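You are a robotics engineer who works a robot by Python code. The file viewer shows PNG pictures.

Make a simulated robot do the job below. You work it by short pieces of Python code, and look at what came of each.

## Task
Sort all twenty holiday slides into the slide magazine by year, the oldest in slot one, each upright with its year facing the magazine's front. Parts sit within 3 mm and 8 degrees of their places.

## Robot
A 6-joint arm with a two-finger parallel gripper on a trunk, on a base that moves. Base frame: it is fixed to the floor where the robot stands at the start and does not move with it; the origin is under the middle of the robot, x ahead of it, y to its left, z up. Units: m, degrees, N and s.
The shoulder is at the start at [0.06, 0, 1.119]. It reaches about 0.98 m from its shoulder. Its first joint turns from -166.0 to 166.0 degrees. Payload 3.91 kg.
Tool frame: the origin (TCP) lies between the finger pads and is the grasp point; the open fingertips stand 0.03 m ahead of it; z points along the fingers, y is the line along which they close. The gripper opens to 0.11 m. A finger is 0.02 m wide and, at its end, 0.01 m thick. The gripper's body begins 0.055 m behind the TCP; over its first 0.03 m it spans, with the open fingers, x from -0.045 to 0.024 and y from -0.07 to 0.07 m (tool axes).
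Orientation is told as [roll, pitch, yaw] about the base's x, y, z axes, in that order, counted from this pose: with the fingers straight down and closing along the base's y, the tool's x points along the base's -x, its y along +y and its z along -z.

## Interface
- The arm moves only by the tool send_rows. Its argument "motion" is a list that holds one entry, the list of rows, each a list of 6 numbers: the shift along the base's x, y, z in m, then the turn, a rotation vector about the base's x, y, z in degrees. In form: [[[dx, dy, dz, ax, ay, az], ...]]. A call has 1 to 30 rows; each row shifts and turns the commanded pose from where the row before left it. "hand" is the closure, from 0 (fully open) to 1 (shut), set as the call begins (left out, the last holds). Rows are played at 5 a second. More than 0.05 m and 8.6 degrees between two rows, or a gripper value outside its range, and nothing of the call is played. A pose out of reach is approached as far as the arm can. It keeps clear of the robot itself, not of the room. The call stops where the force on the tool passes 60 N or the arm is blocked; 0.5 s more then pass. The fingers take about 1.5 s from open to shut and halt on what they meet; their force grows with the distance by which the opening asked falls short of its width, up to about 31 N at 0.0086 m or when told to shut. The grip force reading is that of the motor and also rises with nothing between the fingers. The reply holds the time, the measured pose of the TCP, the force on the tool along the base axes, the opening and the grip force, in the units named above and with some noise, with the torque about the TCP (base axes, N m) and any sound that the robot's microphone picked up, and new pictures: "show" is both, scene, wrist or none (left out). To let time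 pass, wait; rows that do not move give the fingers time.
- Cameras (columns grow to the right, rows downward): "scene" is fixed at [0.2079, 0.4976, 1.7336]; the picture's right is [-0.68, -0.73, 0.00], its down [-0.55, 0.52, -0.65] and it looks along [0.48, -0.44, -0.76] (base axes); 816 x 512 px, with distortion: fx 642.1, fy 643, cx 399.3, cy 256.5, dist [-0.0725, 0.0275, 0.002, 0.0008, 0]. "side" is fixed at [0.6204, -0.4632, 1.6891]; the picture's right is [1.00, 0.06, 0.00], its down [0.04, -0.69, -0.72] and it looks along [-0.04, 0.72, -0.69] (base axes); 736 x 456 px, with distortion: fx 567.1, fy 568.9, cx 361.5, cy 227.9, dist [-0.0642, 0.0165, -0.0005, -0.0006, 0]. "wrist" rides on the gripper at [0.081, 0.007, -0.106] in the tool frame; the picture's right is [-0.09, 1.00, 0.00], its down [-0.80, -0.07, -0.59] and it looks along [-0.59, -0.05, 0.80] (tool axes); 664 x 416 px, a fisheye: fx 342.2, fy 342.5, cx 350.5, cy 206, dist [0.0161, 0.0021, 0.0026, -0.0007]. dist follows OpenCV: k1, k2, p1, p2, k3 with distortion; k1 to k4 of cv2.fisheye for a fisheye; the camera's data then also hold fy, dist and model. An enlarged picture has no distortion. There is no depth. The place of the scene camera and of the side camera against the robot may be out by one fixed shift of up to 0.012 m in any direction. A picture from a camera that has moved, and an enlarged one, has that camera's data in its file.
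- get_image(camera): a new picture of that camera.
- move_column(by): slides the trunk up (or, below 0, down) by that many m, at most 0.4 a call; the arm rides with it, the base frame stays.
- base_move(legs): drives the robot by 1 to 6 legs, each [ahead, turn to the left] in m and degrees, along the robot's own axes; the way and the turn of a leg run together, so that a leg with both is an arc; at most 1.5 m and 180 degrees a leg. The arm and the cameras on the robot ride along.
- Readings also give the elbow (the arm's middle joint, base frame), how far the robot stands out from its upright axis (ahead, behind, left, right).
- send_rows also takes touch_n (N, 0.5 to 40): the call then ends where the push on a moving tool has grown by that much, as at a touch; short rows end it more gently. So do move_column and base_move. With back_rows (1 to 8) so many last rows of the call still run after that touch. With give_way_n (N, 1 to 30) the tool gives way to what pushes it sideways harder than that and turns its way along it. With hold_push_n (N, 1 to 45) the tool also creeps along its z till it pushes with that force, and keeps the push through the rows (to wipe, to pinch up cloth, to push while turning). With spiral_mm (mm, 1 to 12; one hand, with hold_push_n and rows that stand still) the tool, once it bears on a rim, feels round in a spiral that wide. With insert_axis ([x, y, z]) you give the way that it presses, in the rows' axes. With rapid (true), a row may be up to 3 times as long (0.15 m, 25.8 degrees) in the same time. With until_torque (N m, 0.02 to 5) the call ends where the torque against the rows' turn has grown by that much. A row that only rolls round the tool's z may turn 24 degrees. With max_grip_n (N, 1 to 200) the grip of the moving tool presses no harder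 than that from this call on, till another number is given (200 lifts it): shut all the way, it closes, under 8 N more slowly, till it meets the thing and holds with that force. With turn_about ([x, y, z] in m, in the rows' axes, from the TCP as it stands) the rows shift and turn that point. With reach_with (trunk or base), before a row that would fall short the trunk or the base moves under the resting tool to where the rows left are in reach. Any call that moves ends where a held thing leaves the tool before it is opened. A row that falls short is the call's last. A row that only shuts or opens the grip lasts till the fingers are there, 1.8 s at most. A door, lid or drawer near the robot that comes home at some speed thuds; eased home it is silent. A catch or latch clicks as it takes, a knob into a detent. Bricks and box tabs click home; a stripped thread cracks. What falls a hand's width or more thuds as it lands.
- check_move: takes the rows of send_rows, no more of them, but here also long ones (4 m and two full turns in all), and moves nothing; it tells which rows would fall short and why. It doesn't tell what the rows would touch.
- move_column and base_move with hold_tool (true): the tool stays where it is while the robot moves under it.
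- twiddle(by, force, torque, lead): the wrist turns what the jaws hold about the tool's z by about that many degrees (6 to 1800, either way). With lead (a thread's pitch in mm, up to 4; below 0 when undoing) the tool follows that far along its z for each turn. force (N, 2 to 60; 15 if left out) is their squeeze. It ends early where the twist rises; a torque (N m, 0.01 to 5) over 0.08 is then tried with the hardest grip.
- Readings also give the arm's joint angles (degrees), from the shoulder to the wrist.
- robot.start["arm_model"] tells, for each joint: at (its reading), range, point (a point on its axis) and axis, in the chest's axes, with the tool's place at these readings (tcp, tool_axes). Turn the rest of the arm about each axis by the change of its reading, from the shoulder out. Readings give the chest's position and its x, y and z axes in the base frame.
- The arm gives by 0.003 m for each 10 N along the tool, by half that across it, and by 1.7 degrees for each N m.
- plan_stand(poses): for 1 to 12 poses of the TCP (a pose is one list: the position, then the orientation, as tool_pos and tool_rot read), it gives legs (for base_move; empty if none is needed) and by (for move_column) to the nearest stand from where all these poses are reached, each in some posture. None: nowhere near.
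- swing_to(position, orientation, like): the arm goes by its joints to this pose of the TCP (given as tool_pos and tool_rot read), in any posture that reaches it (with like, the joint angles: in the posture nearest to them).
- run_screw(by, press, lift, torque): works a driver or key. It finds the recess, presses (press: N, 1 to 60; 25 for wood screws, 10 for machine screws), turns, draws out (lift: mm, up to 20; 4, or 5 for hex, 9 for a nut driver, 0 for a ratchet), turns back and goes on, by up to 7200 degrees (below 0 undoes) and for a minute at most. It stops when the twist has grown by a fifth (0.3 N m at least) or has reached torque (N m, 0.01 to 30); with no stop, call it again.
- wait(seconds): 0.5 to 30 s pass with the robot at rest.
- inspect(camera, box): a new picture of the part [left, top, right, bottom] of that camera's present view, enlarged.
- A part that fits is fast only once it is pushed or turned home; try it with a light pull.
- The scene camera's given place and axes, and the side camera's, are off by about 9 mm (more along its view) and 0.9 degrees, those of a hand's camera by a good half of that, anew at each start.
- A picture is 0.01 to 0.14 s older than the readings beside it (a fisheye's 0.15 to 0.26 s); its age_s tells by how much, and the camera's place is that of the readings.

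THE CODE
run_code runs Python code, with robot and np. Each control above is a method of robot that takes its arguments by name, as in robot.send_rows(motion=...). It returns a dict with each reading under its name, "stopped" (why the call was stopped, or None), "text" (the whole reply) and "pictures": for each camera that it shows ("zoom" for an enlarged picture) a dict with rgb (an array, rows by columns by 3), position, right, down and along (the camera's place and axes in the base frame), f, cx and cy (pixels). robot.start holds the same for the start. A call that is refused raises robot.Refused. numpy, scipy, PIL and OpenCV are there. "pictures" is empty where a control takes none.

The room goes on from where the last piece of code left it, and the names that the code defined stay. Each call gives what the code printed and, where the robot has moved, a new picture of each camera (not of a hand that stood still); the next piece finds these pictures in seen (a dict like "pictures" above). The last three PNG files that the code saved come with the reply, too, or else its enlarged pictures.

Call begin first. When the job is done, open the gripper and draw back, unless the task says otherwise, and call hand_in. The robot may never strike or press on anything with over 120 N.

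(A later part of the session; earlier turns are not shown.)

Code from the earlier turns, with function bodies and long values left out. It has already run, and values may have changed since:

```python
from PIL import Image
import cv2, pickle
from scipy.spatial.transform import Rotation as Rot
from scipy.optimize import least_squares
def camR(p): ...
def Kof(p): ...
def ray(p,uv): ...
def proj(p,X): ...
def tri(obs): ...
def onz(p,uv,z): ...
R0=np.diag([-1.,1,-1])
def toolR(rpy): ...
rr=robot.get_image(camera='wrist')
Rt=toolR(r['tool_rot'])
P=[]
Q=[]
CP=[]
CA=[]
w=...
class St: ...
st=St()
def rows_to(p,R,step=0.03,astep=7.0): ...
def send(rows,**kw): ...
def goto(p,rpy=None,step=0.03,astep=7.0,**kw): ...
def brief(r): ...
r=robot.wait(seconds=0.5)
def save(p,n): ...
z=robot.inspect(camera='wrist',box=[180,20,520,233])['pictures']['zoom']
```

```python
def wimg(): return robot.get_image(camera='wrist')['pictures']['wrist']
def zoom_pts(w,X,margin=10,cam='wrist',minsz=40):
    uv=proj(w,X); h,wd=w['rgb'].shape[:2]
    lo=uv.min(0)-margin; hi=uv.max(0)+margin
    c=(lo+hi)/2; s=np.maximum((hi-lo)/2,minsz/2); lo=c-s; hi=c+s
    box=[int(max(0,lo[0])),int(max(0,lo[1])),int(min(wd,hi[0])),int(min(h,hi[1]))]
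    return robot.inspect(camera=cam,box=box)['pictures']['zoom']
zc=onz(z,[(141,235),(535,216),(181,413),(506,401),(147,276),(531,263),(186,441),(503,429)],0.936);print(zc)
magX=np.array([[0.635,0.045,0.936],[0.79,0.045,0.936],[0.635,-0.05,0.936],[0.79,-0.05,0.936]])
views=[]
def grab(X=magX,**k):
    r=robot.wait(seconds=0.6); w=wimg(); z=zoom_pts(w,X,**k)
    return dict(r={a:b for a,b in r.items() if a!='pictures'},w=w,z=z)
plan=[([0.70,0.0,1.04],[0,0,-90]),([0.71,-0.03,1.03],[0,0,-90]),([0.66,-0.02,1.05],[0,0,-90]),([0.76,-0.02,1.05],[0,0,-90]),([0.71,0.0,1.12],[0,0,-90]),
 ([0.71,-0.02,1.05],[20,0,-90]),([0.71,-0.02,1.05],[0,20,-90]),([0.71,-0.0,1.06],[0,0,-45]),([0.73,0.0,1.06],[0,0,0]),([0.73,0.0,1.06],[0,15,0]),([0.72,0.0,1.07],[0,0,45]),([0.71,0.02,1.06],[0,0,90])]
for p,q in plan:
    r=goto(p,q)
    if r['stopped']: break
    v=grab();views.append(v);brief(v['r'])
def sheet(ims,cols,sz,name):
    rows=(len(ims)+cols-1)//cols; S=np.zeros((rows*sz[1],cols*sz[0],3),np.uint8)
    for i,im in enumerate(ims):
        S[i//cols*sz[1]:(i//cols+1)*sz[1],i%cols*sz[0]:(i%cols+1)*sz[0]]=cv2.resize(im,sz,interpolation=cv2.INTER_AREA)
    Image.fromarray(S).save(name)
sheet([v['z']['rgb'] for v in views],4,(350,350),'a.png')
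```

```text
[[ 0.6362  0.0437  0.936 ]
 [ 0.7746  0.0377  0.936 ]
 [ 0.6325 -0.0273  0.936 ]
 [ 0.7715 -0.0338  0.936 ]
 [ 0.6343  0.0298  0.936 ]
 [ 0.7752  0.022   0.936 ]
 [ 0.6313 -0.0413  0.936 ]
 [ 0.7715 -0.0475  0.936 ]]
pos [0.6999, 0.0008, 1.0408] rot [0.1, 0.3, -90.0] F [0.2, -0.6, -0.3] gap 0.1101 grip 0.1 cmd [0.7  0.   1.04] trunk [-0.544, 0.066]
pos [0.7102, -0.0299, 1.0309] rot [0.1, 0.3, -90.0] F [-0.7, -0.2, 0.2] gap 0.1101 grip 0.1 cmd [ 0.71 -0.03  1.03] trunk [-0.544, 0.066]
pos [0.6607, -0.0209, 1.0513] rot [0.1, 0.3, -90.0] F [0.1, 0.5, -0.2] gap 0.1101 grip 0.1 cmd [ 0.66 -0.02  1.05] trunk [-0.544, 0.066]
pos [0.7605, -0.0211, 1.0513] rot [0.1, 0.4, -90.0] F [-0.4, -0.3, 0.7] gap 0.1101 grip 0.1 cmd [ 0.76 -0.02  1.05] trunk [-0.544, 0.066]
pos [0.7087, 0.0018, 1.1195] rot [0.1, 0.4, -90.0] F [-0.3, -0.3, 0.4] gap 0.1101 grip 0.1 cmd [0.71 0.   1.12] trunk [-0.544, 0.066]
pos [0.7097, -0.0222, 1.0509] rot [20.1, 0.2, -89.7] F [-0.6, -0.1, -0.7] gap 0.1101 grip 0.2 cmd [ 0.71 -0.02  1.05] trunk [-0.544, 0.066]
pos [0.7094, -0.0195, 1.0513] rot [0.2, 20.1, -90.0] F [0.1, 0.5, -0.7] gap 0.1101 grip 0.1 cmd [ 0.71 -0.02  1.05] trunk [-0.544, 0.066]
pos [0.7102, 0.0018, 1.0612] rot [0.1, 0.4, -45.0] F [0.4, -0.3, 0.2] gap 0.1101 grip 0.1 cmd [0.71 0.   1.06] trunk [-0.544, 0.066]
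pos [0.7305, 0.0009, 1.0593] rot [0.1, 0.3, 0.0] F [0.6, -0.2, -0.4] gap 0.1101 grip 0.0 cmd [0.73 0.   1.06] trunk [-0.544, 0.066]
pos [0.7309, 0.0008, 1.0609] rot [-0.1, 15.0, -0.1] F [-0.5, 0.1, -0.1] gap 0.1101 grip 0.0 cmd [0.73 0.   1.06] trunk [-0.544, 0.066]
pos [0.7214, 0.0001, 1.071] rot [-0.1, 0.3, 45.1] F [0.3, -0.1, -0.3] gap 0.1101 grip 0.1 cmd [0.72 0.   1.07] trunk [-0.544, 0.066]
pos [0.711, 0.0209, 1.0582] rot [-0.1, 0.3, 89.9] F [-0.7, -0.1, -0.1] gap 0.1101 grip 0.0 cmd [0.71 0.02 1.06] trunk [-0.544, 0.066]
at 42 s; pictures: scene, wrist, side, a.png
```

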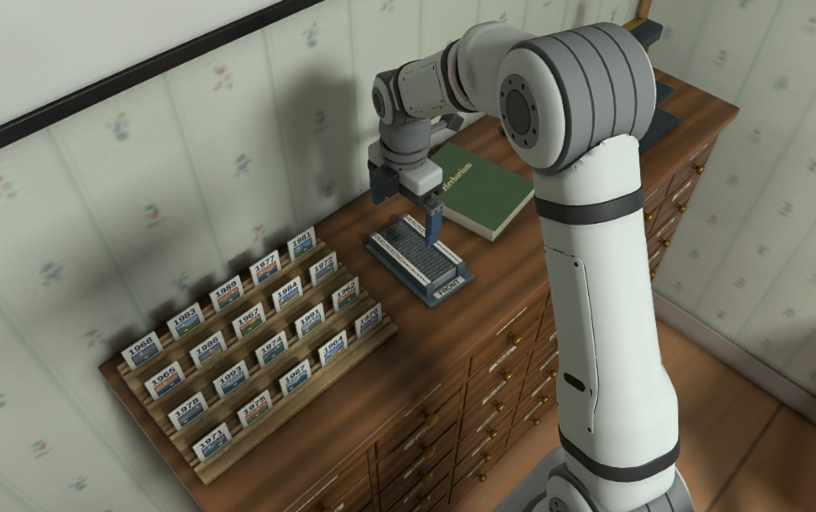

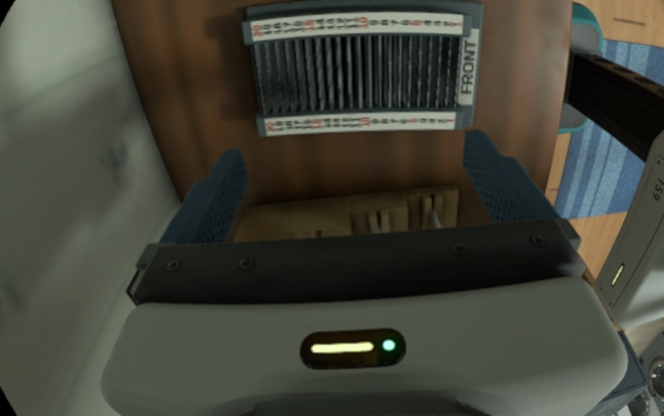

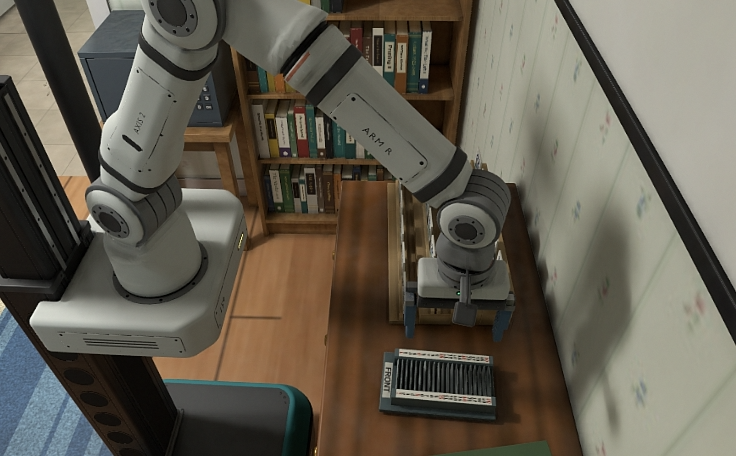

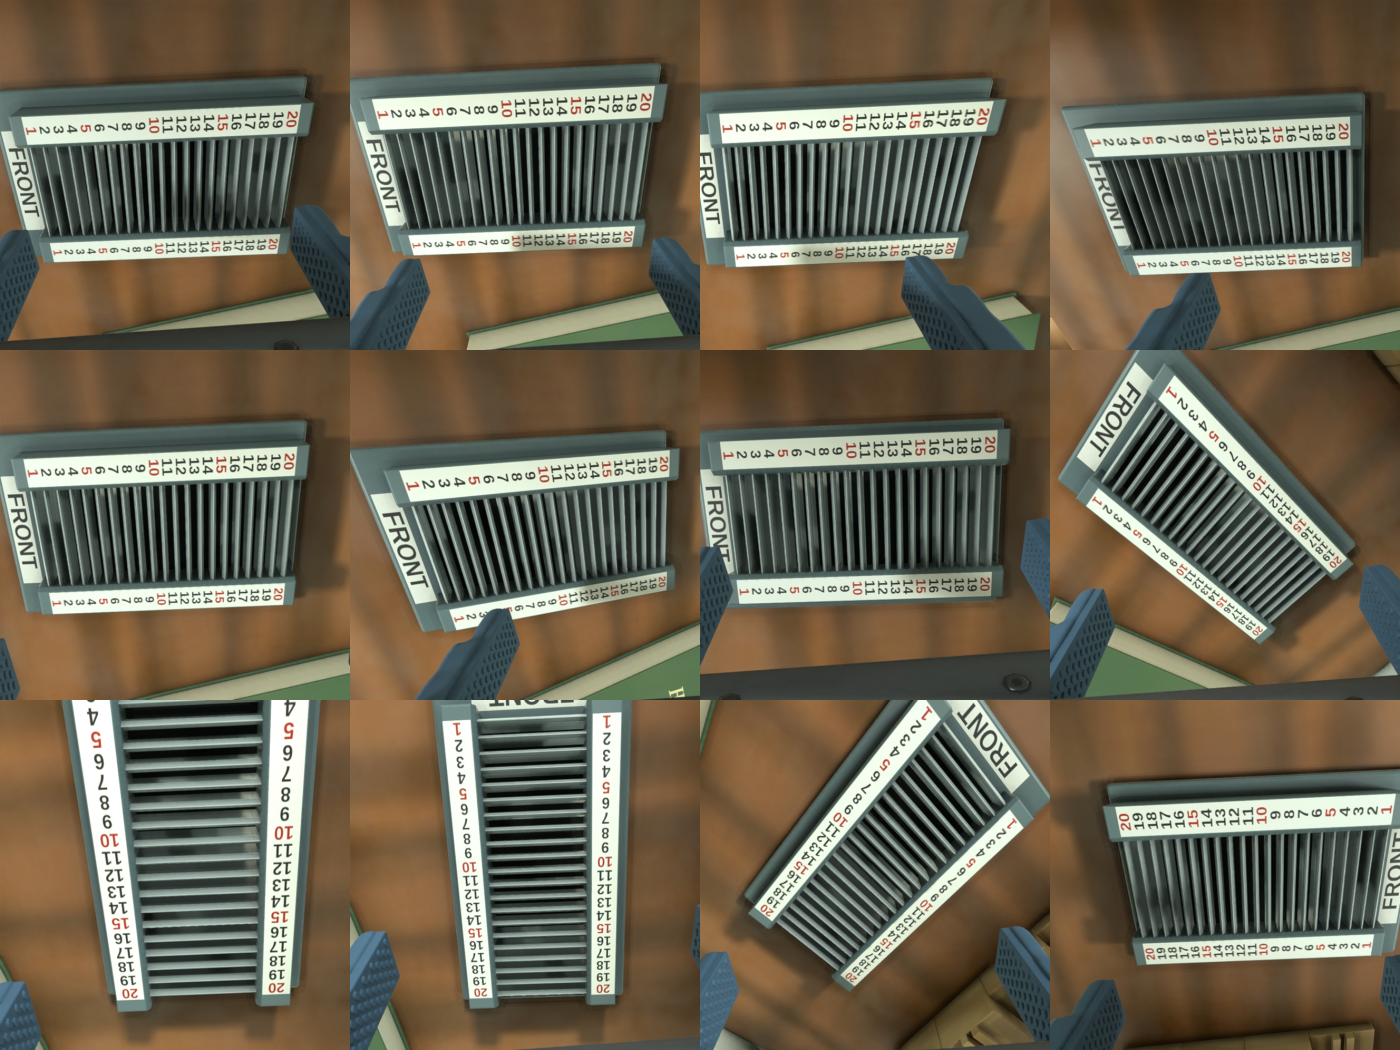

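```python
from scipy import ndimage as ndi
ts=[];Rs=[]
for v in views:
    Rt=toolR(v['r']['tool_rot']); ts.append(Rt.T@(v['w']['position']-np.array(v['r']['tool_pos']))); Rs.append(Rt.T@camR(v['w']).T)
tn=np.mean(ts,0); Rn=Rot.from_matrix(np.array(Rs)).mean().as_matrix(); print(tn,np.std(ts,0)); print(Rn.T)
def tool_of(p):
    Rc=Rot.from_matrix(camR(p).T).as_matrix(); Rt=Rc@Rn.T
    return p['position']-Rt@tn, Rt
def fix(p,h):
    t,Rt=tool_of(p); Rc=Rt@Rn@Rot.from_rotvec(h[3:6]).as_matrix()
    q=dict(p); q['position']=t+Rt@(tn+h[:3]); q['right'],q['down'],q['along']=Rc.T
    return q
def pin(p,X):
    c=(np.array(X,float).reshape(-1,3)-p['position'])@camR(p).T
    return np.c_[p['f']*c[:,0]/c[:,2]+p['cx'],p['f']*c[:,1]/c[:,2]+p['cy']]
def Rz(a): return Rot.from_euler('z',a).as_matrix()
# m: x,y,z,yaw,halflen,inner,outer
def corners(m):
    L,a,b=m[4:7]
    loc=np.array([[-L,a,0],[L,a,0],[L,b,0],[-L,b,0],[-L,-a,0],[L,-a,0],[L,-b,0],[-L,-b,0]])
    return loc@Rz(m[3]).T+m[:3]
m0=np.array([0.7034,-0.002,0.936,np.radians(-2.7),0.07,0.0285,0.0425]);h0=np.zeros(6)
def overlay(p,segs,col=(255,0,0)):
    im=p['rgb'].copy()
    for a,b in segs:
        uv=proj(p,[a,b]); cv2.line(im,tuple(int(x) for x in np.round(uv[0]*16)),tuple(int(x) for x in np.round(uv[1]*16)),col,1,cv2.LINE_AA,4)
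    return im
EDG=[(0,1),(1,2),(2,3),(3,0),(4,5),(5,6),(6,7),(7,4)]
def edgepts(p,m,rng):
    g=ndi.gaussian_filter(p['rgb'][...,0].astype(float),0.8); cs=corners(m); out=[]
    for ei,(i,j) in enumerate(EDG):
        cen=cs[:4].mean(0) if ei<4 else cs[4:].mean(0)
        long=np.linalg.norm(cs[i]-cs[j])>0.05
        for s in (np.linspace(0.04,0.96,24) if long else np.linspace(0.15,0.85,8)):
            X=cs[i]+(cs[j]-cs[i])*s; u=pin(p,[X,cs[i],cs[j],cen]); t=u[2]-u[1];t/=np.linalg.norm(t);n=np.array([-t[1],t[0]])
            if n@(u[0]-u[3])<0:n=-n
            k=np.arange(-rng,rng+.01,0.25); pts=u[0]+k[:,None]*n
            if pts.min()<2 or pts[:,0].max()>g.shape[1]-3 or pts[:,1].max()>g.shape[0]-3: continue
            pr=ndi.map_coordinates(g,[pts[:,1],pts[:,0]],order=1); d=-np.gradient(pr)
            # outermost strong fall
            cand=[q for q in range(1,len(d)-1) if d[q]>=d[q-1] and d[q]>d[q+1] and d[q]>max(0.55*d.max(),4)]
            if not cand: continue
            q=cand[-1]; lo=max(0,q-5);hi=min(len(d),q+6); ww=np.maximum(d[lo:hi],0)**2
            out.append((ei,*(u[0]+n*(ww@k[lo:hi]/ww.sum()))))
    return np.array(out)
def eres(p,m,E):
    u=pin(p,corners(m)); a=u[[EDG[int(e)][0] for e in E[:,0]]]; b=u[[EDG[int(e)][1] for e in E[:,0]]]
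    t=b-a;t/=np.linalg.norm(t,axis=1,keepdims=True); d=E[:,1:]-a
    return d[:,0]*t[:,1]-d[:,1]*t[:,0]
sheet([overlay(fix(v['z'],h0),[(corners(m0)[i],corners(m0)[j]) for i,j in EDG]) for v in views],4,(350,350),'a.png')
```

```text
[ 0.081   0.007  -0.1052] [0.001  0.0011 0.0011]
[[-0.0876  0.9962  0.0003]
 [-0.8008 -0.0703 -0.5948]
 [-0.5925 -0.0523  0.8039]]
at 42 s; pictures: a.png
```

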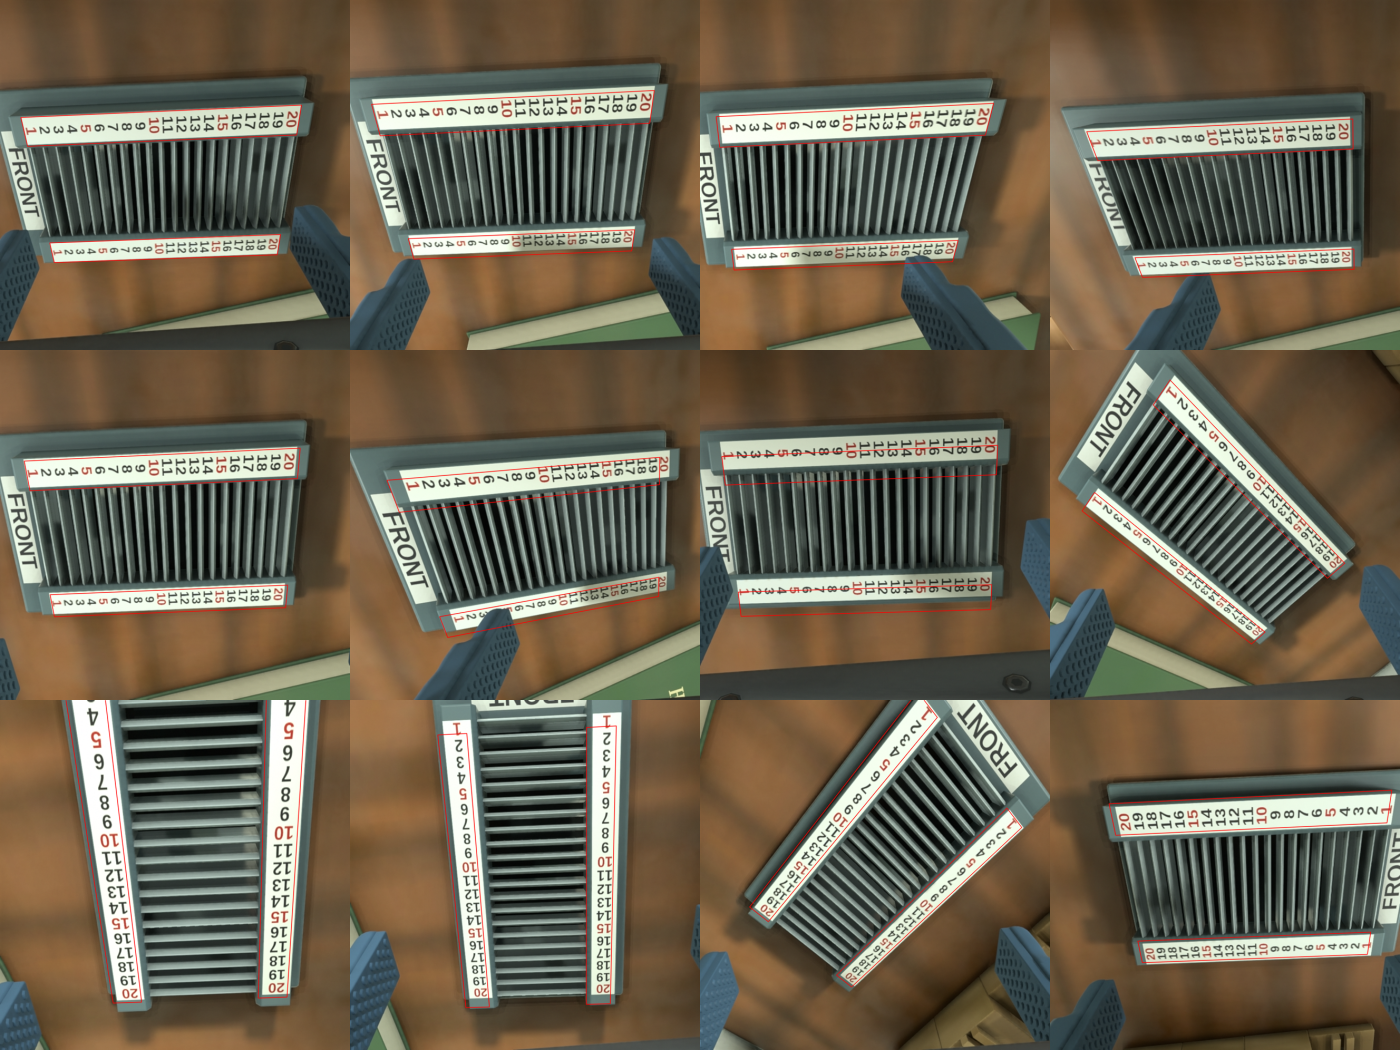

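```python
def adj(p,d):
    q=dict(p); q['position']=p['position']+d[:3]; Rc=Rot.from_rotvec(d[3:]).as_matrix()@Rot.from_matrix(camR(p).T).as_matrix()
    q['right'],q['down'],q['along']=Rc.T; return q
def coarse(p,m):
    # shift model in plane to best overlap with bright mask
    g=p['rgb'].min(2).astype(float); best=None
    L,a,b=m[4:7]
    xs,ys=np.meshgrid(np.linspace(-L,L,40),np.r_[np.linspace(a,b,6),np.linspace(-b,-a,6)])
    loc=np.c_[xs.ravel(),ys.ravel(),0*xs.ravel()]@Rz(m[3]).T+m[:3]
    g=ndi.grey_closing(g,size=(7,7))
    for dx in np.arange(-.01,.0101,.001):
        for dy in np.arange(-.01,.0101,.001):
            u=pin(p,loc+[dx,dy,0]); s=ndi.map_coordinates(g,[u[:,1],u[:,0]],order=1,mode='nearest').mean()
            if best is None or s>best[0]: best=(s,dx,dy)
    return np.array([-best[1],-best[2],0,0,0,0.])
def fitview(p,m,d=None):
    d=coarse(p,m) if d is None else d
    for rng in (9,5,3):
        E=edgepts(adj(p,d),m,rng)
        d=least_squares(lambda d:np.r_[eres(adj(p,d),m,E),d[3:]*20],d,loss='soft_l1',f_scale=0.4,x_scale=[1e-3]*3+[3e-3]*3).x
    e=eres(adj(p,d),m,E)
    return d,E[np.abs(e)<1.8],e
for v,t in zip(views,ts):
    d,E,e=fitview(v['z'],m0); v['E']=E
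    print(len(E),len(e),np.median(np.abs(e)).round(2),d,(t-tn)*1000)
def cam_from_tool(p,r,h):
    Rt=toolR(r['tool_rot']);t=np.array(r['tool_pos']);Rc=Rt@Rn@Rot.from_rotvec(h[3:6]).as_matrix()
    q=dict(p); q['position']=t+Rt@(tn+h[:3]); q['right'],q['down'],q['along']=Rc.T
    return q
for mode in (0,1):
    f=(lambda v,h:fix(v['z'],h)) if mode==0 else (lambda v,h:cam_from_tool(v['z'],v['r'],h))
    s=least_squares(lambda x:np.concatenate([eres(f(v,x[:6]),x[6:],v['E']) for v in views]),np.r_[h0,m0],loss='soft_l1',f_scale=1.0,x_scale=1e-3)
    print(mode,s.x[:3]*1000,np.degrees(s.x[3:6]),s.x[6:],[float(np.sqrt(np.mean(eres(f(v,s.x[:6]),s.x[6:],v['E'])**2)).round(2)) for v in views])
    if mode==0: sol0=s.x
    else: sol1=s.x
```

```text
116 117 0.66 [-0.0021 -0.0115  0.0076  0.0561 -0.0094  0.0005] [-1.1048  0.9494 -0.426 ]
128 128 0.56 [-0.0026 -0.0022  0.0013  0.0008 -0.0095  0.0022] [-0.2132 -0.0534  1.1769]
125 125 0.49 [-0.0025 -0.002   0.0027  0.0048 -0.0049  0.0018] [-0.4122 -0.0531  0.9759]
121 121 0.61 [-0.0038 -0.0099  0.0069  0.0405 -0.0215  0.0037] [ 0.3746 -0.6521  0.4198]
128 128 0.51 [-0.002  -0.0009  0.0027  0.0009 -0.0091  0.0025] [-1.3177  0.3498 -0.6903]
125 125 0.56 [-0.0083 -0.0036 -0.0001  0.0017 -0.0072  0.0038] [ 2.5538 -1.2915  0.3177]
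81 104 0.54 [-0.0006 -0.0244  0.0012  0.0683 -0.0104 -0.0011] [-1.2465 -0.1679  0.0528]
128 128 0.4 [-0.001  -0.0046  0.0029  0.0072 -0.0029  0.001 ] [-0.2544 -0.701   0.8153]
85 99 0.49 [ 0.0018 -0.0038  0.0024  0.0093  0.0052 -0.0003] [ 0.6967 -1.4501 -0.7208]
128 128 0.42 [ 0.0065 -0.0051  0.0007  0.0092  0.0039  0.0001] [ 0.3186  0.7915 -0.2274]
126 126 0.44 [ 0.0033 -0.0029  0.0027  0.002   0.0094  0.0014] [ 0.679  -0.3573  1.3577]
116 116 0.58 [ 0.0044  0.0169  0.0075 -0.0791  0.008   0.0011] [-0.0739  2.6358 -3.0515]
0 [ -2.827   -4.3807 -15.3018] [0.4653 0.7214 0.1818] [ 0.7026 -0.0005  0.9545 -0.0456  0.0683  0.0281  0.0414] [3.29, 0.85, 0.71, 1.36, 0.43, 4.89, 2.16, 3.67, 3.48, 1.81, 1.22, 1.56]
1 [  2.2278  -5.4268 -15.4649] [-0.7263  0.8276  0.9064] [ 0.7032 -0.0003  0.9552 -0.0563  0.0686  0.0284  0.0417] [2.68, 1.48, 1.52, 1.35, 1.08, 1.61, 2.95, 2.58, 1.92, 2.56, 1.45, 2.86]
at 42 s; pictures: none, as the robot has not moved
```

```python
for v,(p,q) in zip(views,plan):
    t,Rt=tool_of(v['w']); Rq=toolR(q)
    print('cam-cmd',((t-p)*1000).round(1),Rot.from_matrix(Rt@Rq.T).as_rotvec(degrees=True).round(2),' read-cmd',((np.array(v['r']['tool_pos'])-p)*1000).round(1),Rot.from_matrix(toolR(v['r']['tool_rot'])@Rq.T).as_rotvec(degrees=True).round(2), v['r']['joint angles'])
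# free poses, shared shape
ds=[fitview(v['z'],m0)[0] for v in views]
m1=m0.copy()
for it in range(3):
    Es=[edgepts(adj(v['z'],d),m1,4) for v,d in zip(views,ds)]
    def f(x):
        m=m1.copy();m[5:7]=x[:2]
        return np.concatenate([eres(adj(v['z'],x[3+6*i:9+6*i]),m,E)+x[2]*0 for i,(v,E) in enumerate(zip(views,Es))])
    s=least_squares(f,np.r_[m1[5:7],0,np.ravel(ds)],loss='soft_l1',f_scale=0.3,x_scale=1e-3,max_nfev=25)
    m1[5:7]=s.x[:2];ds=s.x[3:].reshape(-1,6)
    print(m1,np.median(np.abs(s.fun)))
for v,d,E in zip(views,ds,Es):
    e=eres(adj(v['z'],d),m1,E);print(len(E),np.median(np.abs(e)).round(2),d,[np.median(e[E[:,0]==k]).round(1) for k in range(8) if (E[:,0]==k).any()])
sheet([overlay(adj(v['z'],d),[(corners(m1)[i],corners(m1)[j]) for i,j in EDG]) for v,d in zip(views,ds)],4,(400,400),'a.png')
```

```text
cam-cmd [ 0.7 -0.4  1.3] [ 0.27 -0.04  0.  ]  read-cmd [-0.1  0.8  0.8] [ 0.3 -0.1 -0. ] [21.8, 26.7, 0.0, 104.2, 0.4, 49.2, 68.4]
cam-cmd [ 0.1  0.1 -0.4] [ 0.39 -0.09 -0.02]  read-cmd [0.2 0.1 0.9] [ 0.3 -0.1 -0. ] [24.5, 29.9, 0.0, 100.6, 0.4, 49.6, 65.8]
cam-cmd [ 0.5 -1.4  0.4] [ 0.25 -0.03 -0.02]  read-cmd [ 0.7 -0.9  1.3] [ 0.3 -0.1 -0. ] [25.8, 22.4, 0.0, 109.2, 0.4, 48.4, 64.4]
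cam-cmd [-0.1 -0.8  0.9] [ 0.35 -0.13 -0.03]  read-cmd [ 0.5 -1.1  1.3] [ 0.4 -0.1 -0. ] [21.6, 33.5, 0.0, 90.4, 0.4, 56.1, 68.7]
cam-cmd [-1.1  0.4  0.3] [ 0.35 -0.07 -0.06]  read-cmd [-1.3  1.8 -0.5] [ 0.4 -0.1 -0. ] [21.5, 22.1, 0.0, 97.6, 0.3, 60.4, 68.9]
cam-cmd [-1.3  0.2  0.3] [ 0.18 -0.29  0.14]  read-cmd [-0.3 -2.2  0.9] [ 0.2 -0.1  0.3] [27.0, 21.3, 0.0, 113.6, 19.4, 28.4, 47.5]
cam-cmd [-0.9 -0.5  0.8] [ 0.16 -0.13 -0.02]  read-cmd [-0.6  0.5  1.3] [ 0.1  -0.19 -0.07] [30.0, 32.3, 0.0, 94.7, 19.4, 64.4, 50.2]
cam-cmd [-0.2  1.4  0.2] [0.46 0.27 0.02]  read-cmd [0.2 1.8 1.2] [ 0.35  0.21 -0.  ] [21.5, 26.2, 0.0, 101.2, 0.3, 53.0, 23.8]
cam-cmd [ 0.1 -0.3  0.2] [0.11 0.16 0.15]  read-cmd [ 0.5  0.9 -0.7] [ 0.1  0.3 -0. ] [20.6, 28.5, 0.0, 97.4, 0.0, 54.2, -20.2]
cam-cmd [0.2 1.4 1. ] [-0.16  0.2  -0.08]  read-cmd [0.9 0.8 0.9] [-0.1   0.   -0.07] [18.7, 35.3, 0.0, 86.8, -5.0, 72.3, -16.1]
cam-cmd [ 1.2 -0.4 -0.2] [-0.16  0.11  0.1 ]  read-cmd [1.4 0.1 1. ] [-0.28  0.14  0.1 ] [20.8, 26.6, 0.0, 98.8, -0.3, 54.5, -65.3]
cam-cmd [-1.7  0.9  1.2] [-0.34 -0.13 -0.01]  read-cmd [ 1.   0.9 -1.8] [-0.3 -0.1 -0.1] [19.1, 25.1, 0.0, 103.1, -0.3, 51.5, -108.4]
[ 0.7034 -0.002   0.936  -0.0471  0.07    0.0288  0.0423] 0.08039813143661867
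[ 0.7034 -0.002   0.936  -0.0471  0.07    0.0288  0.0423] 0.06521869753629383
[ 0.7034 -0.002   0.936  -0.0471  0.07    0.0288  0.0423] 0.06488133907930749
128 0.06 [-0.0022 -0.0014  0.0007  0.0051 -0.0091  0.0014] [np.float64(-0.0), np.float64(-0.0), np.float64(0.0), np.float64(-0.0), np.float64(0.0), np.float64(-0.1), np.float64(0.0), np.float64(0.0)]
128 0.07 [-0.0024 -0.0026  0.0013  0.0024 -0.0088  0.0021] [np.float64(0.1), np.float64(-0.0), np.float64(0.1), np.float64(0.0), np.float64(-0.0), np.float64(0.1), np.float64(0.0), np.float64(0.1)]
126 0.07 [-0.0036 -0.002   0.0023  0.0041 -0.0097  0.0019] [np.float64(0.1), np.float64(-0.0), np.float64(0.1), np.float64(0.0), np.float64(-0.1), np.float64(-0.0), np.float64(-0.1), np.float64(0.0)]
128 0.07 [-0.0004 -0.0019  0.0018  0.0031 -0.0074  0.0016] [np.float64(0.0), np.float64(-0.0), np.float64(0.1), np.float64(-0.0), np.float64(0.1), np.float64(-0.0), np.float64(0.1), np.float64(0.0)]
128 0.06 [-0.0019 -0.0019  0.0029  0.0043 -0.0089  0.0023] [np.float64(0.0), np.float64(-0.0), np.float64(0.0), np.float64(-0.0), np.float64(0.0), np.float64(-0.0), np.float64(-0.0), np.float64(-0.0)]
125 0.06 [-0.0083 -0.0039 -0.0001  0.0029 -0.0072  0.0039] [np.float64(0.0), np.float64(-0.0), np.float64(0.1), np.float64(0.0), np.float64(-0.0), np.float64(-0.0), np.float64(-0.1), np.float64(0.1)]
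107 0.08 [ 0.0001 -0.0094  0.0002  0.0081 -0.0083 -0.0009] [np.float64(-0.0), np.float64(-2.6), np.float64(0.1), np.float64(0.0), np.float64(1.9), np.float64(-0.1), np.float64(1.3)]
128 0.05 [-0.0017 -0.005   0.0027  0.0086 -0.0057  0.0015] [np.float64(-0.1), np.float64(0.0), np.float64(-0.0), np.float64(0.0), np.float64(0.0), np.float64(-0.1), np.float64(0.0), np.float64(-0.0)]
98 0.08 [ 0.0018 -0.0038  0.0018  0.0092  0.0042 -0.0006] [np.float64(0.1), np.float64(-0.0), np.float64(0.1), np.float64(-0.0), np.float64(0.0), np.float64(-0.0)]
128 0.11 [ 0.0055 -0.0051  0.0005  0.009   0.0002  0.0002] [np.float64(-0.0), np.float64(0.2), np.float64(-0.2), np.float64(0.0), np.float64(-0.0), np.float64(-0.1), np.float64(0.1), np.float64(-0.1)]
126 0.05 [ 0.0026 -0.0024  0.0026  0.0004  0.0068  0.0012] [np.float64(-0.0), np.float64(0.1), np.float64(-0.1), np.float64(0.0), np.float64(0.0), np.float64(0.0), np.float64(0.1), np.float64(-0.0)]
128 0.05 [ 0.0047 -0.0003  0.0007 -0.0049  0.009   0.0011] [np.float64(-0.0), np.float64(-0.0), np.float64(-0.0), np.float64(0.1), np.float64(-0.1), np.float64(-0.0), np.float64(-0.0), np.float64(0.1)]
at 42 s; pictures: a.png
```

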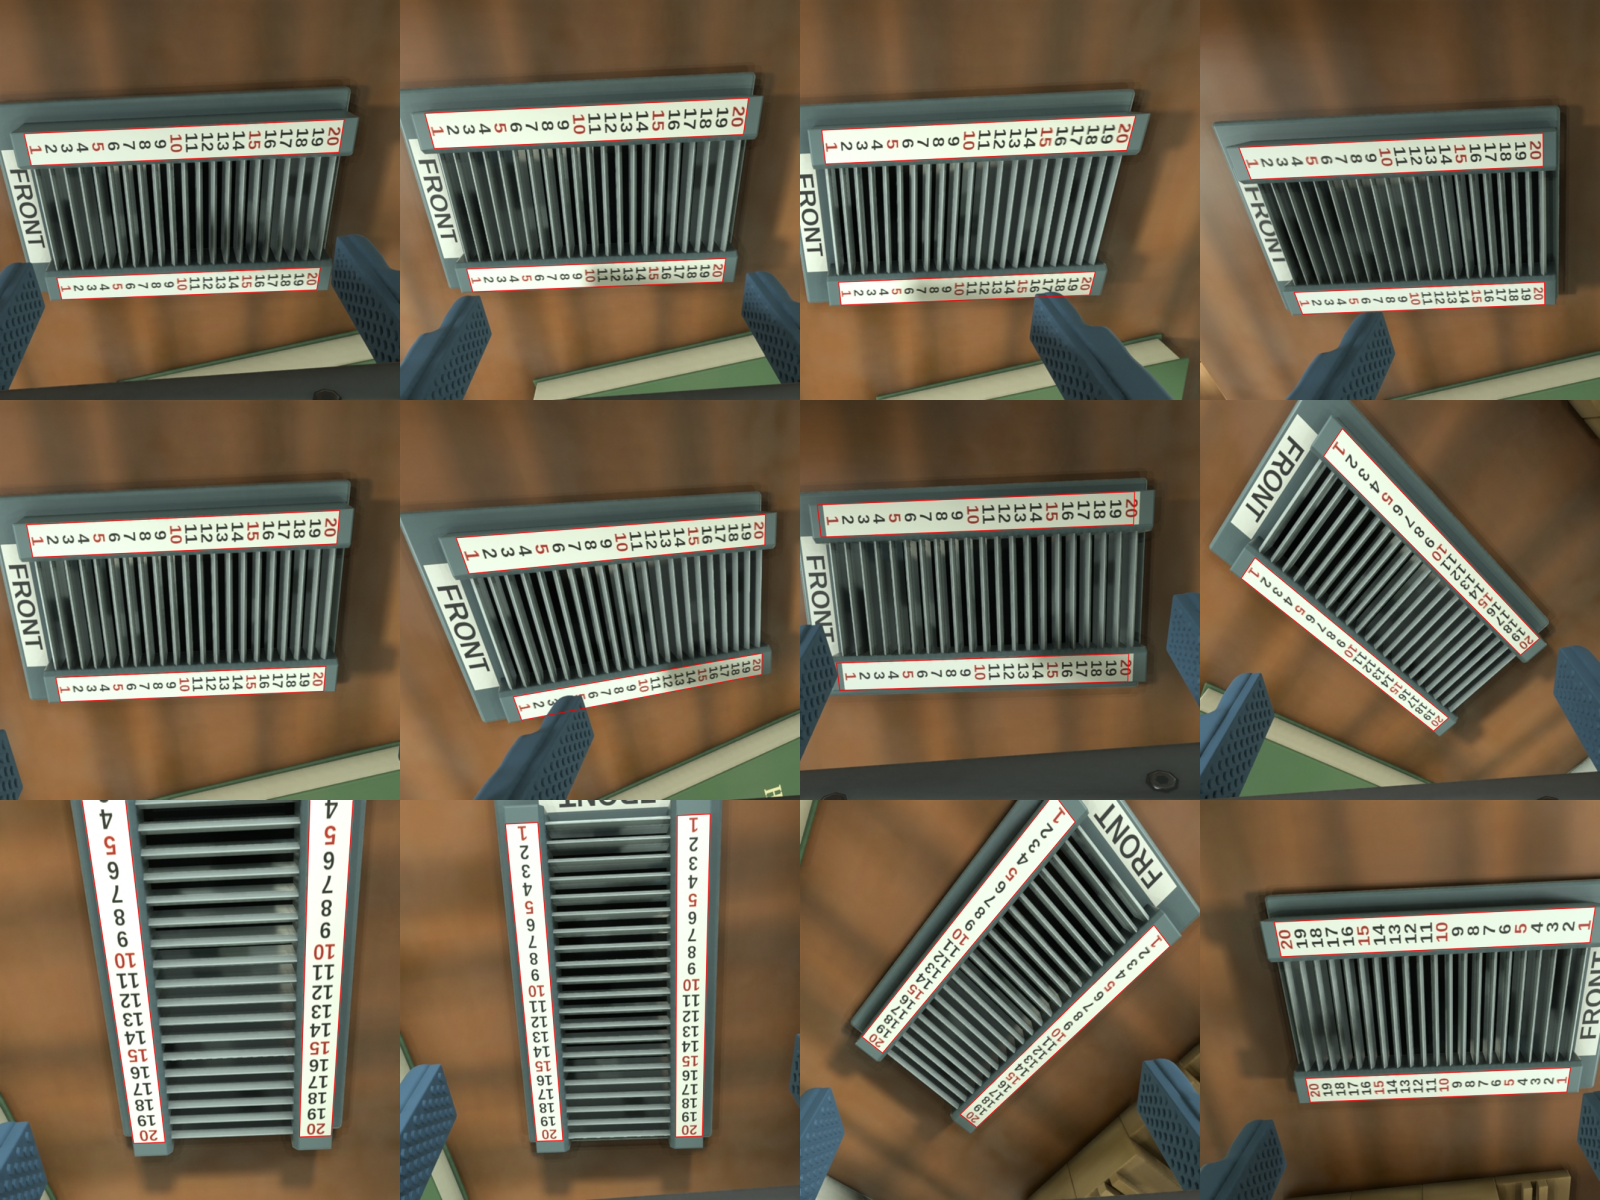

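```python
ds=np.array(ds)
for dx in (-0.001,-0.002,-0.003):
    d,E,e=fitview(views[6]['z'],m1,np.array([dx,-0.0094,0.0002,0.006,-0.0083,-0.0009]));print(d,len(E),np.median(np.abs(e)))
ds[6]=d
# camera pose in magazine frame
def in_mag(p,m): 
    Rm=Rz(m[3]); return Rm.T@(p['position']-m[:3]), Rm.T@Rot.from_matrix(camR(p).T).as_matrix()
CM=[in_mag(adj(v['z'],d),m1) for v,d in zip(views,ds)]
def solve(TT,scale=True,verbose=True):
    def f(x):
        out=[]
        Rm=Rot.from_rotvec([x[11],x[12],0]).as_matrix()@Rz(x[9])
        for (t,Rt),(c,Rc) in zip(TT,CM):
            Rc2=Rm@Rc; c2=x[6:9]+Rm@c*x[10]
            Rt2=Rc2@(Rn@Rot.from_rotvec(x[3:6]).as_matrix()).T; t2=c2-Rt2@(tn+x[:3])
            out.append(np.r_[(t2-t)*1000,Rot.from_matrix(Rt2@Rt.T).as_rotvec(degrees=True)*5])
        return np.r_[np.ravel(out),x[:3]/0.004,np.degrees(x[3:6])/0.5,(x[10]-1)/0.003]
    s=least_squares(f,np.r_[np.zeros(6),m1[:4],1,0,0],x_scale=1e-3)
    if verbose:
        print('h',s.x[:3]*1000,np.degrees(s.x[3:6]),'mag',s.x[6:9],np.degrees(s.x[9]),s.x[10],np.degrees(s.x[11:]))
        R_=s.fun[:-7].reshape(-1,6);print((R_/[1,1,1,5,5,5]).round(2)); print('rms',np.sqrt(((R_/[1,1,1,5,5,5])**2).mean(0)))
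    return s.x
xa=solve([tool_of(v['w']) for v in views])
xb=solve([(np.array(v['r']['tool_pos']),toolR(v['r']['tool_rot'])) for v in views])
xc=solve([(np.array(p),toolR(q)) for p,q in plan])
```

```text
[-0.002  -0.0083  0.0003  0.0043 -0.0072 -0.001 ] 128 0.0914369131146282
[-0.002  -0.0083  0.0003  0.0043 -0.0072 -0.001 ] 128 0.0839716754304769
[-0.002  -0.0083  0.0003  0.0044 -0.0072 -0.001 ] 128 0.08768932098130067
h [ -1.1008  -3.0129 -14.1486] [0.2507 0.3744 0.2238] mag [ 0.7025 -0.0005  0.9491] -2.7494849786833044 0.9967029801895547 [0.0037 0.0409]
[[ 0.22  1.14 -1.1   0.09 -0.03 -0.01]
 [-0.06 -0.23 -0.28 -0.07 -0.01  0.03]
 [-1.    0.55  0.53  0.03 -0.06  0.02]
 [ 1.65  0.42  0.09 -0.03  0.07  0.  ]
 [ 0.61  0.55  0.9   0.04 -0.01  0.04]
 [-1.23 -1.45  0.08 -0.01  0.08  0.06]
 [ 0.14 -0.9  -0.29  0.04  0.07  0.01]
 [-0.7  -0.64  1.04  0.02 -0.11 -0.  ]
 [-0.02  0.73 -0.05  0.08  0.07 -0.13]
 [ 0.5  -0.43 -0.44  0.07 -0.16  0.04]
 [-0.86  0.24  0.69 -0.15 -0.04 -0.02]
 [ 0.76  0.02 -1.18 -0.06  0.1  -0.02]]
rms [0.8033 0.7201 0.6856 0.0667 0.0803 0.0472]
h [ -0.9788  -2.43   -15.8045] [0.2307 0.3226 0.2974] mag [ 0.7032 -0.0002  0.9509] -2.8425102409356073 0.9965717281074044 [-0.0264  0.0341]
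[[ 1.27  0.26 -0.59  0.04  0.02 -0.01]
 [-0.01  0.01 -1.53  0.01 -0.    0.  ]
 [-1.04  0.42 -0.33 -0.03  0.   -0.  ]
 [ 1.19  0.91 -0.21 -0.09  0.03 -0.03]
 [ 1.02 -0.55  1.7  -0.03  0.01 -0.01]
 [-1.45  1.26 -0.52 -0.08 -0.12 -0.1 ]
 [ 0.05 -1.07 -0.68  0.09  0.09  0.05]
 [-0.7  -1.09  0.09  0.11 -0.05  0.02]
 [ 0.3  -0.61  0.91  0.05 -0.06  0.02]
 [ 0.14  0.1  -0.22 -0.    0.05  0.03]
 [ 0.01 -0.17 -0.48 -0.06 -0.06 -0.03]
 [-0.79  0.51  1.85 -0.15  0.06  0.06]]
rms [0.8413 0.7054 0.9557 0.0755 0.0571 0.0411]
h [ -2.1301  -2.7801 -15.9866] [0.5547 0.3345 0.2572] mag [ 0.7027 -0.0007  0.9501] -2.8069830665617594 0.9966752308684499 [0.0036 0.14  ]
[[ 1.14  0.95 -0.34  0.05  0.05 -0.02]
 [ 0.16  0.   -1.21  0.02  0.02 -0.  ]
 [-0.34 -0.63  0.49 -0.02  0.02 -0.01]
 [ 1.7  -0.27  0.42  0.02  0.05 -0.03]
 [-0.16  1.1   0.64  0.08  0.03 -0.02]
 [-1.86 -1.05 -0.12 -0.14 -0.1   0.08]
 [-0.55 -0.81  0.19 -0.1   0.03 -0.02]
 [-0.9   0.63  0.73  0.26  0.05  0.01]
 [ 0.07 -0.03 -0.39  0.17  0.03  0.01]
 [ 0.4   0.58  0.18 -0.09 -0.17 -0.04]
 [ 0.65 -0.82 -0.07 -0.1  -0.05  0.07]
 [-0.33  0.34 -0.51 -0.1   0.05 -0.04]]
rms [0.8963 0.6993 0.5359 0.1166 0.0674 0.0387]
at 42 s; pictures: none, as the robot has not moved
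```

```python
hE=xa[:6].copy(); mag=m1.copy(); mag[:4]=[0.7027,-0.0005,0.950,np.radians(-2.8)]
r=goto([0.71,0.0,1.08],[0,0,0]); r=goto([0.70,-0.02,1.06],[0,0,-92.8]); r=goto([0.70,-0.02,1.03])
def magpts(loc,m=None):
    m=mag if m is None else m
    return np.array(loc,float).reshape(-1,3)@Rz(m[3]).T+m[:3]
def magview():
    r=robot.wait(seconds=0.6); w=wimg()
    z=zoom_pts(fix(w,hE),corners(mag),margin=8)
    zf=fix(z,hE); d,E,e=fitview(zf,mag)
    return dict(r=r,w=w,z=z,d=d,n=len(E),e=float(np.median(np.abs(e))),E=E)
def true(p,v): return adj(fix(p,hE),v['d'])
v=magview();print(v['d'],v['n'],v['e']); vA=v
wt=true(v['w'],v)
zs=[]
for loc in ([[-0.005,-0.035,0],[0.02,-0.015,-0.012]],[[-0.005,0.035,0],[0.02,0.012,-0.012]],[[-0.08,-0.035,0],[-0.05,0.03,-0.025]]):
    zs.append(zoom_pts(wt,magpts(loc),margin=5,minsz=70))
for z,n in zip(zs,'abc'): save(z,n+'.png'); print(z['f'],z['rgb'].shape)
vA['zs']=zs
```

```text
[ 0.0065  0.0003  0.0001  0.0013 -0.0021  0.0002] 102 0.0916479971253743
2477.0 (664, 664, 3)
2477.0 (664, 664, 3)
1635.0 (664, 664, 3)
at 50 s; pictures: scene, wrist, side, a.png, b.png, c.png
```

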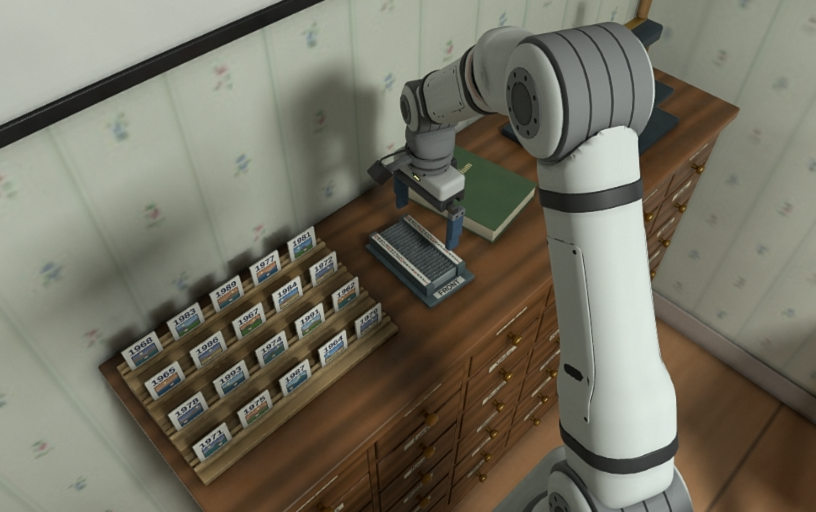

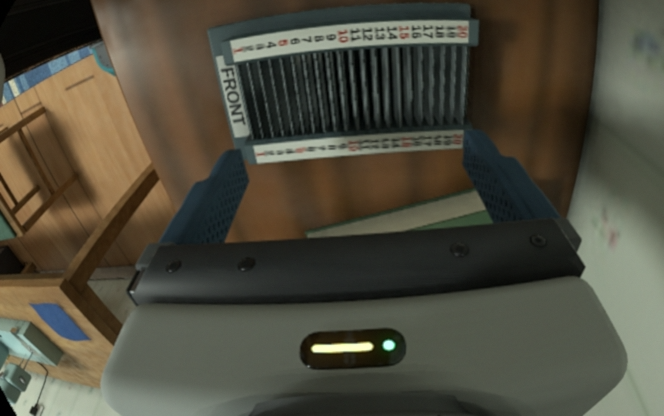

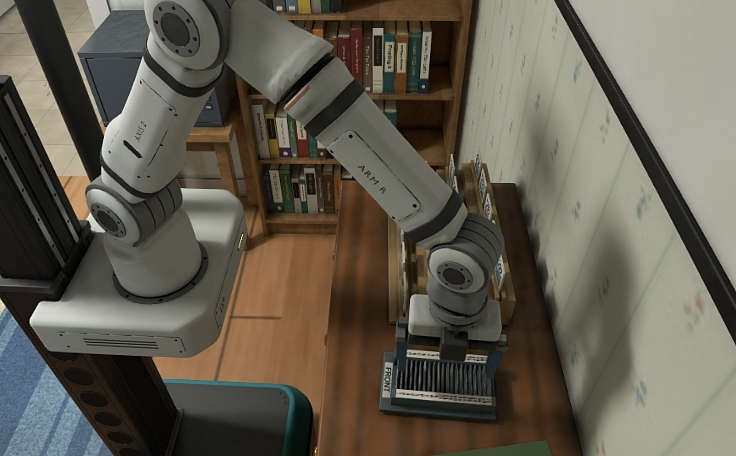

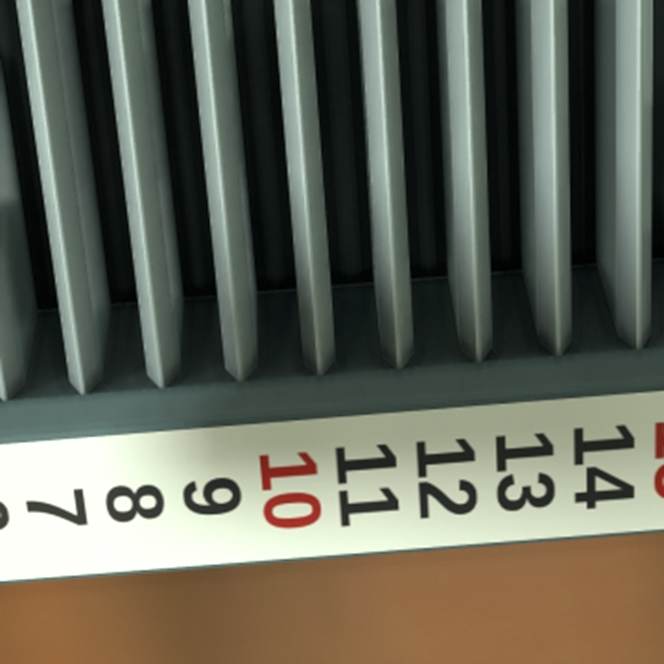

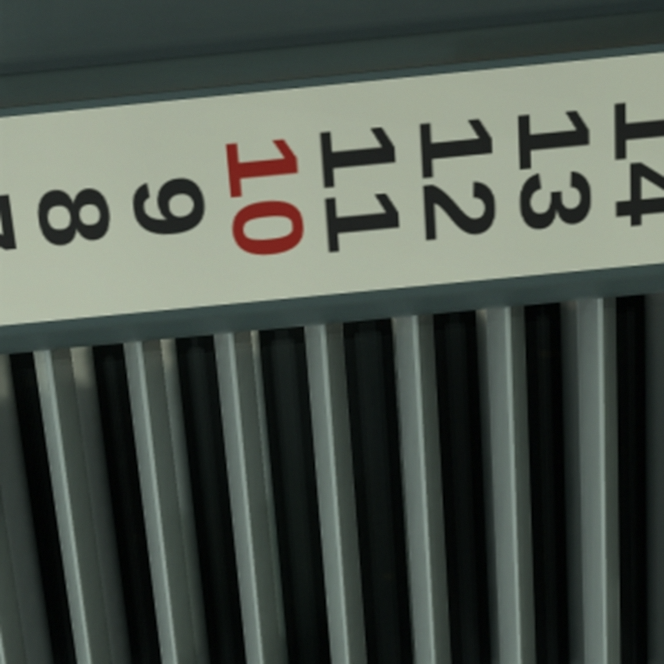

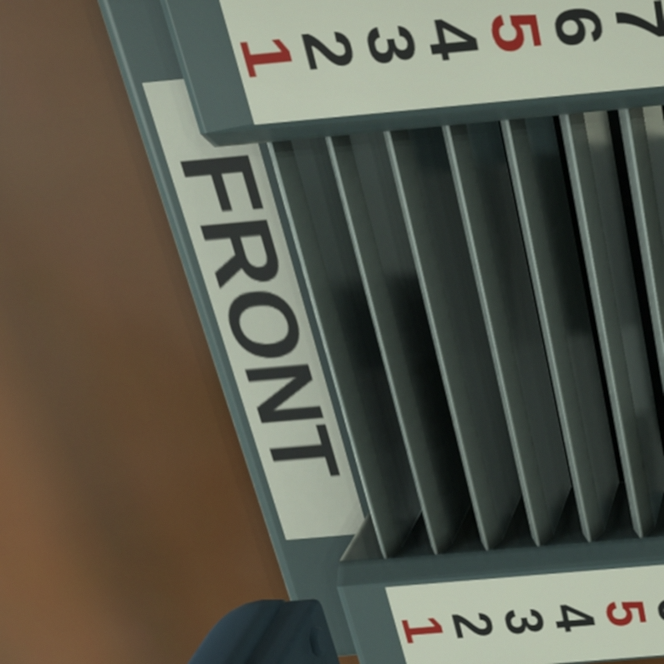

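```python
def coarse(p,m,R=0.006):
    g=ndi.gaussian_filter(np.log(p['rgb'][...,0].astype(float)+10),0.8)
    L,a,b=m[4:7]; e=0.0007
    def sc(I,O,dx,dy):
        ui=pin(p,magpts(I,m)+[dx,dy,0]);uo=pin(p,magpts(O,m)+[dx,dy,0])
        s=ndi.map_coordinates(g,[ui[:,1],ui[:,0]],order=1,mode='nearest')-ndi.map_coordinates(g,[uo[:,1],uo[:,0]],order=1,mode='nearest')
        return np.clip(s,-0.2,0.5).mean()
    xs=np.linspace(-L*.9,L*.9,20); I1=[];O1=[];I2=[];O2=[]
    for sg in (1,-1):
        for x in xs:
            I1+=[[x,sg*(a+e),0],[x,sg*(b-e),0]];O1+=[[x,sg*(a-e),0],[x,sg*(b+e),0]]
        for y in np.r_[a+.001,a+.002,a+.003,(a+b)/2,b-.003,b-.002,b-.001]:
            I2+=[[-L+e,sg*y,0],[L-e,sg*y,0]];O2+=[[-L-e*2,sg*y,0],[L+e*2,sg*y,0]]
    k=np.arange(-R,R+1e-5,0.00025)
    dy=k[np.argmax([sc(I1,O1,0,y) for y in k])]; dx=k[np.argmax([sc(I2,O2,x,dy) for x in k])]
    return np.array([-dx,-dy,0,0,0,0.])
def fitview(p,m,d=None):
    d=coarse(p,m) if d is None else d
    for rng in (7,4,3):
        E=edgepts(adj(p,d),m,rng)
        d=least_squares(lambda d:np.r_[eres(adj(p,d),m,E),d[3:]*20],d,loss='soft_l1',f_scale=0.2,x_scale=[1e-3]*3+[3e-3]*3).x
    e=eres(adj(p,d),m,E)
    return d,E[np.abs(e)<0.6],e
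for v in views+[vA]:
    d,E,e=fitview(fix(v['z'],hE),mag);v['d']=d;print(d,len(E),np.median(np.abs(e)).round(2))
def tomag(X): return (np.array(X)-mag[:3])@Rz(mag[3])
za,zb,zc_=[true(z,vA) for z in vA['zs']]
print('cam in mag',tomag(za['position']))
def onplane(p,uv,axis,val):
    o=tomag(p['position']); d=ray(p,uv)@Rz(mag[3]); t=(val-o[axis])/d[:,axis]; return o+d*t[:,None]
tips=[(83,394),(162,387),(241,381),(320,375),(400,368),(479,361),(558,355),(638,349)]
for y in (-0.0255,-0.0265,-0.0275): print(y,onplane(za,tips,1,y)[[0,3,7]]*1000)
# rectified views
def rect(p,z,x0,x1,y0,y1,s=1e-4):
    xs,ys=np.meshgrid(np.arange(x0,x1,s),np.arange(y1,y0,-s)); u=pin(p,magpts(np.c_[xs.ravel(),ys.ravel(),np.full(xs.size,z)]))
    return cv2.remap(p['rgb'],u[:,0].reshape(xs.shape).astype(np.float32),u[:,1].reshape(xs.shape).astype(np.float32),cv2.INTER_LINEAR)
ims=[rect(true(views[i]['z'],views[i]),-0.004,-0.08,0.08,-0.045,0.045,2e-4) for i in (2,3,8,11)]
sheet(ims,2,(800,450),'a.png')
```

```text
[ 0.0003  0.0012  0.0006  0.0014 -0.0011 -0.0011] 126 0.06
[ 0.      0.0001  0.0011 -0.0012 -0.0008 -0.0004] 127 0.07
[-0.0012  0.0007  0.0021  0.0006 -0.0016 -0.0005] 125 0.07
[ 0.002   0.0006  0.0017 -0.0005  0.0004 -0.0008] 128 0.07
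[ 0.0006  0.0008  0.0028  0.0005 -0.001  -0.0001] 127 0.06
[-0.0012 -0.0012  0.0017 -0.0003  0.0007  0.0002] 125 0.06
[ 0.0003 -0.001   0.0014  0.0007  0.0004 -0.0007] 128 0.08
[-0.001  -0.0004  0.0025  0.0002 -0.0027 -0.0009] 128 0.05
[ 0.      0.0008  0.0017  0.0013  0.0007 -0.0031] 98 0.07
[-0.     -0.0006  0.0011  0.0012 -0.0038 -0.0002] 126 0.11
[-0.0011  0.0005  0.0024 -0.0026 -0.0014 -0.0013] 126 0.05
[ 0.0009  0.      0.0005 -0.0014  0.0012 -0.0013] 128 0.06
[ 0.0007  0.0007 -0.0001  0.0003 -0.0019  0.0001] 128 0.08
cam in mag [0.0018 0.0625 0.2019]
-0.0255 [[-20.7397 -25.5     -1.2754]
 [  0.0697 -25.5     -1.1895]
 [ 27.701  -25.5     -1.1828]]
-0.0265 [[-20.9961 -26.5     -3.5849]
 [  0.0498 -26.5     -3.498 ]
 [ 27.9952 -26.5     -3.4913]]
-0.0275 [[-21.2526 -27.5     -5.8945]
 [  0.0299 -27.5     -5.8066]
 [ 28.2894 -27.5     -5.7998]]
at 50 s; pictures: a.png
```

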